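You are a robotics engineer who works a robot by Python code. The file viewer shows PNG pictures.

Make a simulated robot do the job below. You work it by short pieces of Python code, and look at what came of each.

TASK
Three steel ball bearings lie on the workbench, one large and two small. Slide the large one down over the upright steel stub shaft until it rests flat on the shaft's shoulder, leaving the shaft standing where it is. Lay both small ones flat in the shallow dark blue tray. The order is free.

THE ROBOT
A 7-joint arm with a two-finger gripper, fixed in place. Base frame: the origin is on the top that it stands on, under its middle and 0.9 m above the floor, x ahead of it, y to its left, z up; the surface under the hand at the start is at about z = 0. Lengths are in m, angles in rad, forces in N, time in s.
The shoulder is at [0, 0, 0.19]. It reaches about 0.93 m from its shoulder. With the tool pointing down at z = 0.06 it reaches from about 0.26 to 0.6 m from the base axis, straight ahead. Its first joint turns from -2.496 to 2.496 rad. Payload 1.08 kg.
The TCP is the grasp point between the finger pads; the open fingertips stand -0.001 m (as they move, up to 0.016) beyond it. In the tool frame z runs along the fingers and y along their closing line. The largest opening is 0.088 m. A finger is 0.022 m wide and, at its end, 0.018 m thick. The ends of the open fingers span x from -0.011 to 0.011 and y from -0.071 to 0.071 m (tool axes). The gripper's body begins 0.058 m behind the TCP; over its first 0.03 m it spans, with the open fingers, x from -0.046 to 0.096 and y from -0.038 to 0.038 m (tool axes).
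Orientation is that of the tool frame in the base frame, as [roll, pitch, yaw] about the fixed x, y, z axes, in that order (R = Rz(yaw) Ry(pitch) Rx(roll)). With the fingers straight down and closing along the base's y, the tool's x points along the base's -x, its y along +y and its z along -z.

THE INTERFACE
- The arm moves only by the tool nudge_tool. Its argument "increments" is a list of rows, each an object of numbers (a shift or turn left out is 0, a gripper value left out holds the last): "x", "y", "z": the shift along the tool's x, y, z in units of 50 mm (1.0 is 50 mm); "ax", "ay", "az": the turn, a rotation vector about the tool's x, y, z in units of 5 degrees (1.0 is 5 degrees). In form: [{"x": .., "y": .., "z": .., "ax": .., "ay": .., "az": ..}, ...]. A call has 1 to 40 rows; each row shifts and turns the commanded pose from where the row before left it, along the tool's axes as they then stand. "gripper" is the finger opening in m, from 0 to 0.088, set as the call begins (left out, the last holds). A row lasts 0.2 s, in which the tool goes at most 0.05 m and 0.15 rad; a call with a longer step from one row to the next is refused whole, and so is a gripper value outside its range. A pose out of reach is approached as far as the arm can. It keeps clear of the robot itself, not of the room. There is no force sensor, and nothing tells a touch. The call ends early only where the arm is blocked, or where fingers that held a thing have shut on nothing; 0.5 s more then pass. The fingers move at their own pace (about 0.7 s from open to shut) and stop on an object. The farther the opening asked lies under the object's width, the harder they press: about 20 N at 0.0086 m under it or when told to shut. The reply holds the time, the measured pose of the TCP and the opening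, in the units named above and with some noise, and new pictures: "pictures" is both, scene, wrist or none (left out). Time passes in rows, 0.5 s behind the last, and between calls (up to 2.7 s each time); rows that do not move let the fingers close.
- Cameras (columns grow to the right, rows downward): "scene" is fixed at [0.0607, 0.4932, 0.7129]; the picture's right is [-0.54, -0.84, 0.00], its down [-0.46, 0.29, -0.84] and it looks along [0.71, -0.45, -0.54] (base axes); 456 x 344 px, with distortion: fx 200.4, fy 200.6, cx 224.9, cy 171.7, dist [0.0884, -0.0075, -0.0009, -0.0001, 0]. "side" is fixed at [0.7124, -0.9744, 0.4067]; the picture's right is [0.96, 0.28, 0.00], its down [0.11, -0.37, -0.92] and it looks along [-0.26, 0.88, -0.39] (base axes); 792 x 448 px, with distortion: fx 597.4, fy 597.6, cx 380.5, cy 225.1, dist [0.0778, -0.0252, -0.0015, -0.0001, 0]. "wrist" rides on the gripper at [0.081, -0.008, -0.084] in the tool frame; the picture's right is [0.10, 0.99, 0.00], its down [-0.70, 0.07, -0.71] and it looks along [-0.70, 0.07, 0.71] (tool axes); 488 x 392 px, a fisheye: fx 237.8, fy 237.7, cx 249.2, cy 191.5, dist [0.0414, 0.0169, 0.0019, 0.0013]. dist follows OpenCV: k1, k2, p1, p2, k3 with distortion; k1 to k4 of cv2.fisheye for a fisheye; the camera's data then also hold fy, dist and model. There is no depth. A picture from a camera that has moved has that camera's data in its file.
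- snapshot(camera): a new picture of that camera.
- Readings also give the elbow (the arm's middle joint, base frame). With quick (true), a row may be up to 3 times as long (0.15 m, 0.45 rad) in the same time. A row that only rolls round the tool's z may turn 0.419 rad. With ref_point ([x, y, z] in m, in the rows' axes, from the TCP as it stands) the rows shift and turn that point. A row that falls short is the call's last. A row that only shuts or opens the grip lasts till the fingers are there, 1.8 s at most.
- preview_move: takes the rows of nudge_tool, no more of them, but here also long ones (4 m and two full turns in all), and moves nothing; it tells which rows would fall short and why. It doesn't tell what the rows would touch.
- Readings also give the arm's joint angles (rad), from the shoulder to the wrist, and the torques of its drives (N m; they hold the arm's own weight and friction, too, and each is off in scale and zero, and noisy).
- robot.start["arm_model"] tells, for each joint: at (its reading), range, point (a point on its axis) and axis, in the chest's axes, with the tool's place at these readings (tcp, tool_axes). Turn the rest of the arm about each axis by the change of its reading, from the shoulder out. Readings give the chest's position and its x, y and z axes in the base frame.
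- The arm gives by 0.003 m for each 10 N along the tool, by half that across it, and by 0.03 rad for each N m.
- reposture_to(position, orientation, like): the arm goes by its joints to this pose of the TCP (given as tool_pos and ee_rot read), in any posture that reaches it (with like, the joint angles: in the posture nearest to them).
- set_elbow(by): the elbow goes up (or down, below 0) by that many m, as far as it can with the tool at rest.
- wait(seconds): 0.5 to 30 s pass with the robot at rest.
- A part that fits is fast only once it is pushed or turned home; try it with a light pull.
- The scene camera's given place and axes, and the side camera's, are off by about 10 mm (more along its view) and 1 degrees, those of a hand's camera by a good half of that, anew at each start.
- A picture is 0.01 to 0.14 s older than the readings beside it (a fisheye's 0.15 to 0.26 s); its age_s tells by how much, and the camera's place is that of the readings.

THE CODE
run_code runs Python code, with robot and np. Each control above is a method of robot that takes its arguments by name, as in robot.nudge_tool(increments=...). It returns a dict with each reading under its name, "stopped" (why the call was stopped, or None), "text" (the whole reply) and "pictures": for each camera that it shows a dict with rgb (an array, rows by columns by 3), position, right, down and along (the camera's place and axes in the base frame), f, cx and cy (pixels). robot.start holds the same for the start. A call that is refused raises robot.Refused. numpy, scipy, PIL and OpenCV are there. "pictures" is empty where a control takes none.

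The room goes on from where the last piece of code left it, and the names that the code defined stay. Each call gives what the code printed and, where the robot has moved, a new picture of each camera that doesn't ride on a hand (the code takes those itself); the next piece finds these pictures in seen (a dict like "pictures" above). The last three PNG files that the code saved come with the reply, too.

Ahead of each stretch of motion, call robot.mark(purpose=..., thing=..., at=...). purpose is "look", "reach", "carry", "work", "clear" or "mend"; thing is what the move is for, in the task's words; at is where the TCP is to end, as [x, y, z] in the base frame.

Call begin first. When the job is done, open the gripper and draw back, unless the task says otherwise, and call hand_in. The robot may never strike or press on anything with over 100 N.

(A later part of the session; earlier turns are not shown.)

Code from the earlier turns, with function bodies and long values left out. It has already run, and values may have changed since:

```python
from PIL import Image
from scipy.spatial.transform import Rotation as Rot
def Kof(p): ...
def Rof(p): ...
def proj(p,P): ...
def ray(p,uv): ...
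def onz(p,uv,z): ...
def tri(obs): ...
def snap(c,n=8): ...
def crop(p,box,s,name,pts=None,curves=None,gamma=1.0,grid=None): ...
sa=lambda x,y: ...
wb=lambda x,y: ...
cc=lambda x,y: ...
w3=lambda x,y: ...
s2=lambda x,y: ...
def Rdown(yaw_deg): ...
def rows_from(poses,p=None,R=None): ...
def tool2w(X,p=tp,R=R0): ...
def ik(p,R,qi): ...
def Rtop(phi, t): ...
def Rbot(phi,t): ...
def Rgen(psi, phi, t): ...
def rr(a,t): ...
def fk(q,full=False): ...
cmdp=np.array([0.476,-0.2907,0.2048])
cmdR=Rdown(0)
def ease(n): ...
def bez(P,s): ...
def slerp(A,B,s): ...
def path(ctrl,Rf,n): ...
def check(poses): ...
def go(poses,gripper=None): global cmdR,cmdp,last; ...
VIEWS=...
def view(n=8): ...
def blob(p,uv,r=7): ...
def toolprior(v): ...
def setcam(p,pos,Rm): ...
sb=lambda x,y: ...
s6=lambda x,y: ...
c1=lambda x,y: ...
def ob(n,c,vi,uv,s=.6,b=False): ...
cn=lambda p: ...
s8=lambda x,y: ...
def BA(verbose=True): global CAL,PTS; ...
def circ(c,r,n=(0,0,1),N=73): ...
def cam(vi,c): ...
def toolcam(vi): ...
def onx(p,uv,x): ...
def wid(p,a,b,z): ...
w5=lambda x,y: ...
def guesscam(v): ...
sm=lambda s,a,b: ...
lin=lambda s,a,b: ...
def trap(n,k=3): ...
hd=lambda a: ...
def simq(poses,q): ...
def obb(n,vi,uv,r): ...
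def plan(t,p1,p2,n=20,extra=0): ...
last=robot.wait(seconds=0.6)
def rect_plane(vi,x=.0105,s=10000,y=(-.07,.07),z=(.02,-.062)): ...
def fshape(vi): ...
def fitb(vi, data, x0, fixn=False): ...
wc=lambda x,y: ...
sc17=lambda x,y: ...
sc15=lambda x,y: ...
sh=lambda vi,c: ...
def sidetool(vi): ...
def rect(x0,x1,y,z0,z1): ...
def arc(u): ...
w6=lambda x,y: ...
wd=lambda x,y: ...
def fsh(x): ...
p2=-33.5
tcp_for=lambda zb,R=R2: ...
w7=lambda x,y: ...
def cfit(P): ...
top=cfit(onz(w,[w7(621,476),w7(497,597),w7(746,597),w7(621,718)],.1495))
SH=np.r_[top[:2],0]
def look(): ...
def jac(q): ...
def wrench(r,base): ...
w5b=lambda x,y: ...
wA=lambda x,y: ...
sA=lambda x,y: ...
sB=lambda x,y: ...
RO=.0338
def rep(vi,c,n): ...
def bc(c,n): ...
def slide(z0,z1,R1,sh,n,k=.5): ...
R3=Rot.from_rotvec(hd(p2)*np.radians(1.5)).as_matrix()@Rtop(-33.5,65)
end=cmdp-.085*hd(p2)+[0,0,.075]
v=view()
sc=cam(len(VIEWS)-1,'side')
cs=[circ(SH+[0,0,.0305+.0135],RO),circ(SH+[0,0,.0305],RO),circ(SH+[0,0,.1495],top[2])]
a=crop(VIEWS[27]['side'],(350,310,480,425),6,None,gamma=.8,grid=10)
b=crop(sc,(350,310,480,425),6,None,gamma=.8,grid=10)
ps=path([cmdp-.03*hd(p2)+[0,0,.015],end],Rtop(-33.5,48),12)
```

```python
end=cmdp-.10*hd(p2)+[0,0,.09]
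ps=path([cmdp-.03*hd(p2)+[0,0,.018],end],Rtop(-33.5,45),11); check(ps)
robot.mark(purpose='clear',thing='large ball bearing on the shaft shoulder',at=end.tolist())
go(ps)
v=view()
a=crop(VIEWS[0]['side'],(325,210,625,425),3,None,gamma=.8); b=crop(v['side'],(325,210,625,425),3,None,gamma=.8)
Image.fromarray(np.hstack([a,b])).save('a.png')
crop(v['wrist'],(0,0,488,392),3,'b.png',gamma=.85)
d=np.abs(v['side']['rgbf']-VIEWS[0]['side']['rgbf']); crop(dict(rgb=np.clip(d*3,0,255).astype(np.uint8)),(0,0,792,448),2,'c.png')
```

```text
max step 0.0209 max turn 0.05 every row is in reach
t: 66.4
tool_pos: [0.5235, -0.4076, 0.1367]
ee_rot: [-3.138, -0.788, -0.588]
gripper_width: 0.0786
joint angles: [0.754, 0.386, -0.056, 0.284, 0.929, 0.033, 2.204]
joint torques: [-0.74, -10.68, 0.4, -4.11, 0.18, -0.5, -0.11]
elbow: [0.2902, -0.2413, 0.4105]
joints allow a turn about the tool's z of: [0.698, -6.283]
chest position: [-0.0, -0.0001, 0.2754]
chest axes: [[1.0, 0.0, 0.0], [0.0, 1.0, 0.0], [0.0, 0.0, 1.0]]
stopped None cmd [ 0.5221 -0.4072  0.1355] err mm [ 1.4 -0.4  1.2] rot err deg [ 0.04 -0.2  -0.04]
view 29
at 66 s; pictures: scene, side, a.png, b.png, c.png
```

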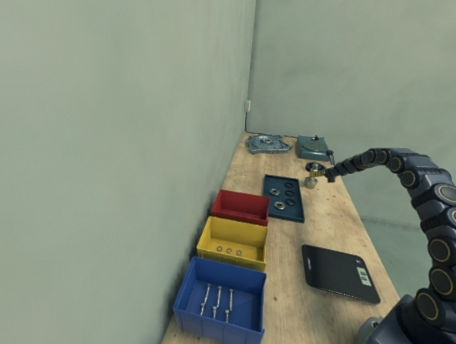

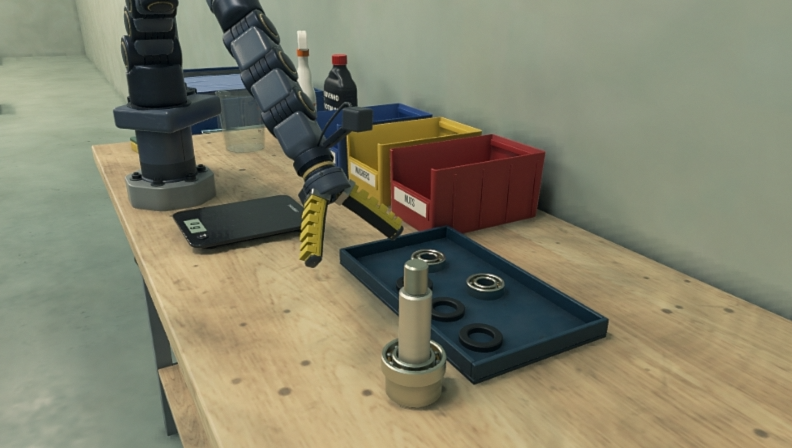

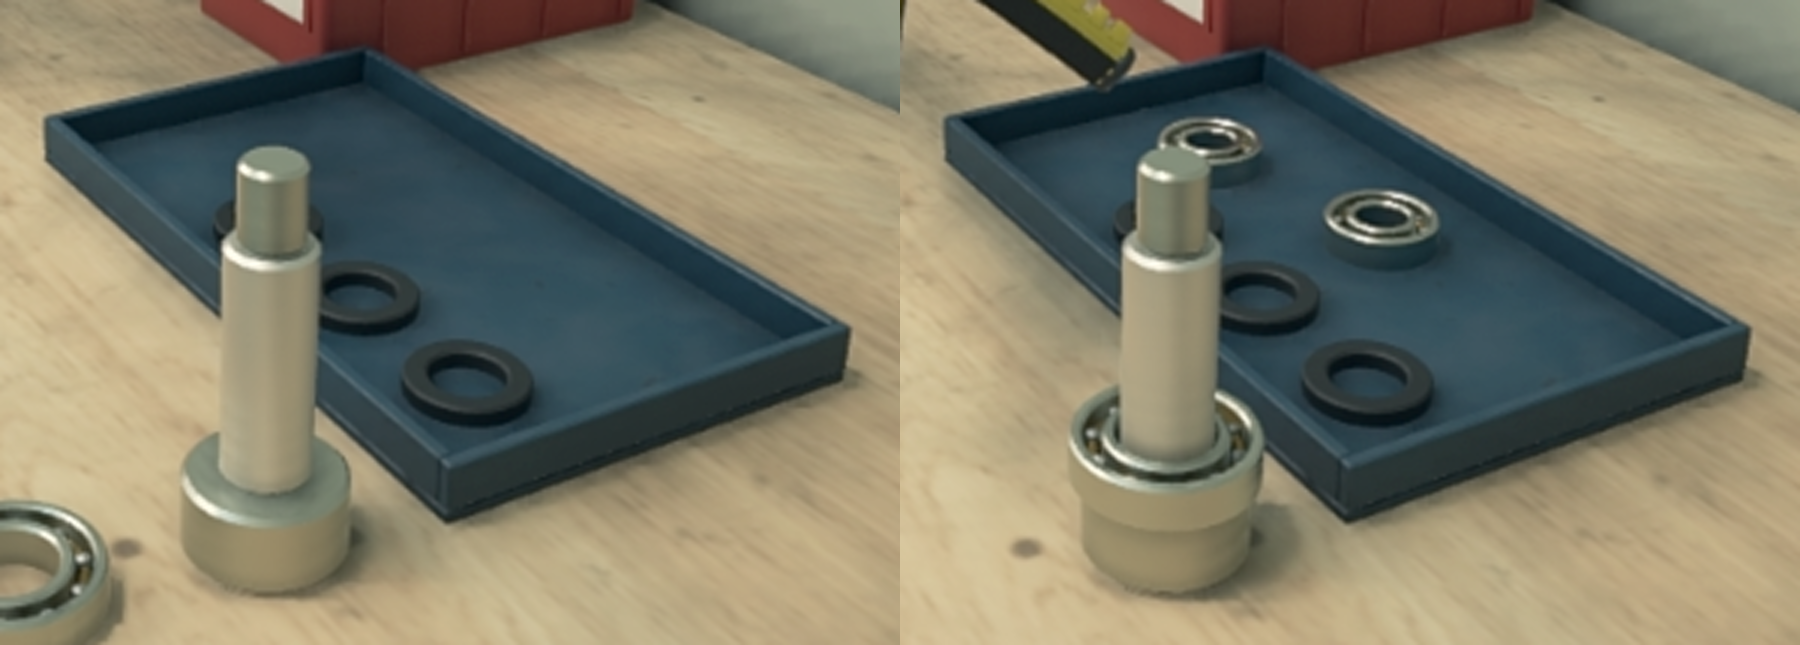

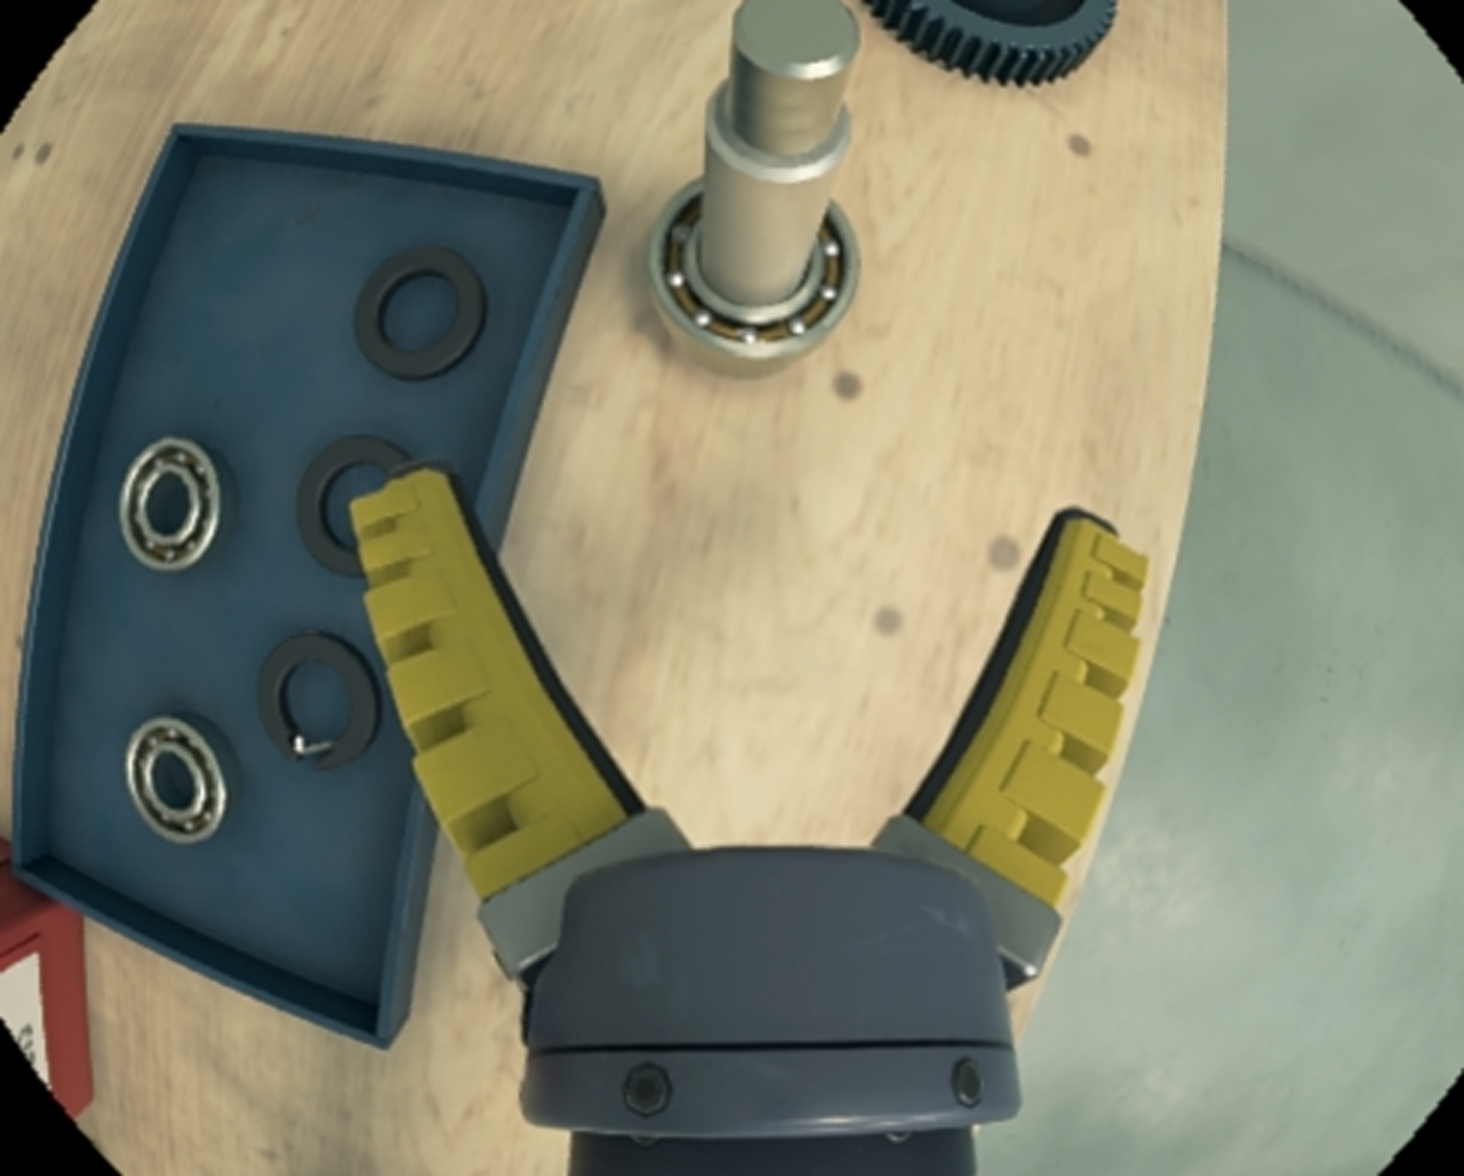

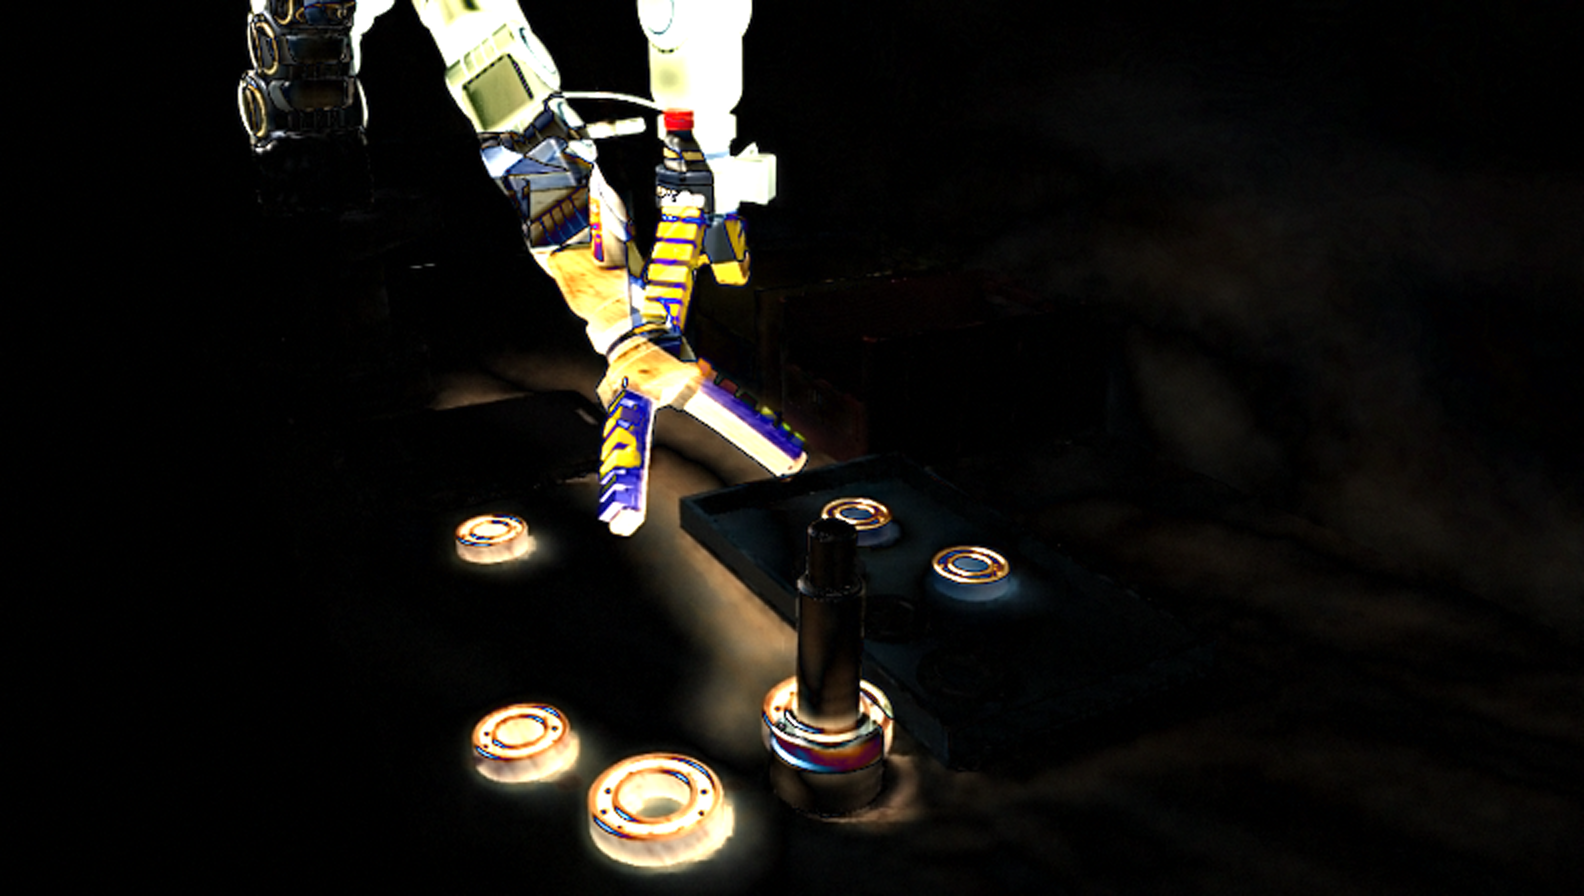

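Request:
hand_in()

```text
Handed in.
```

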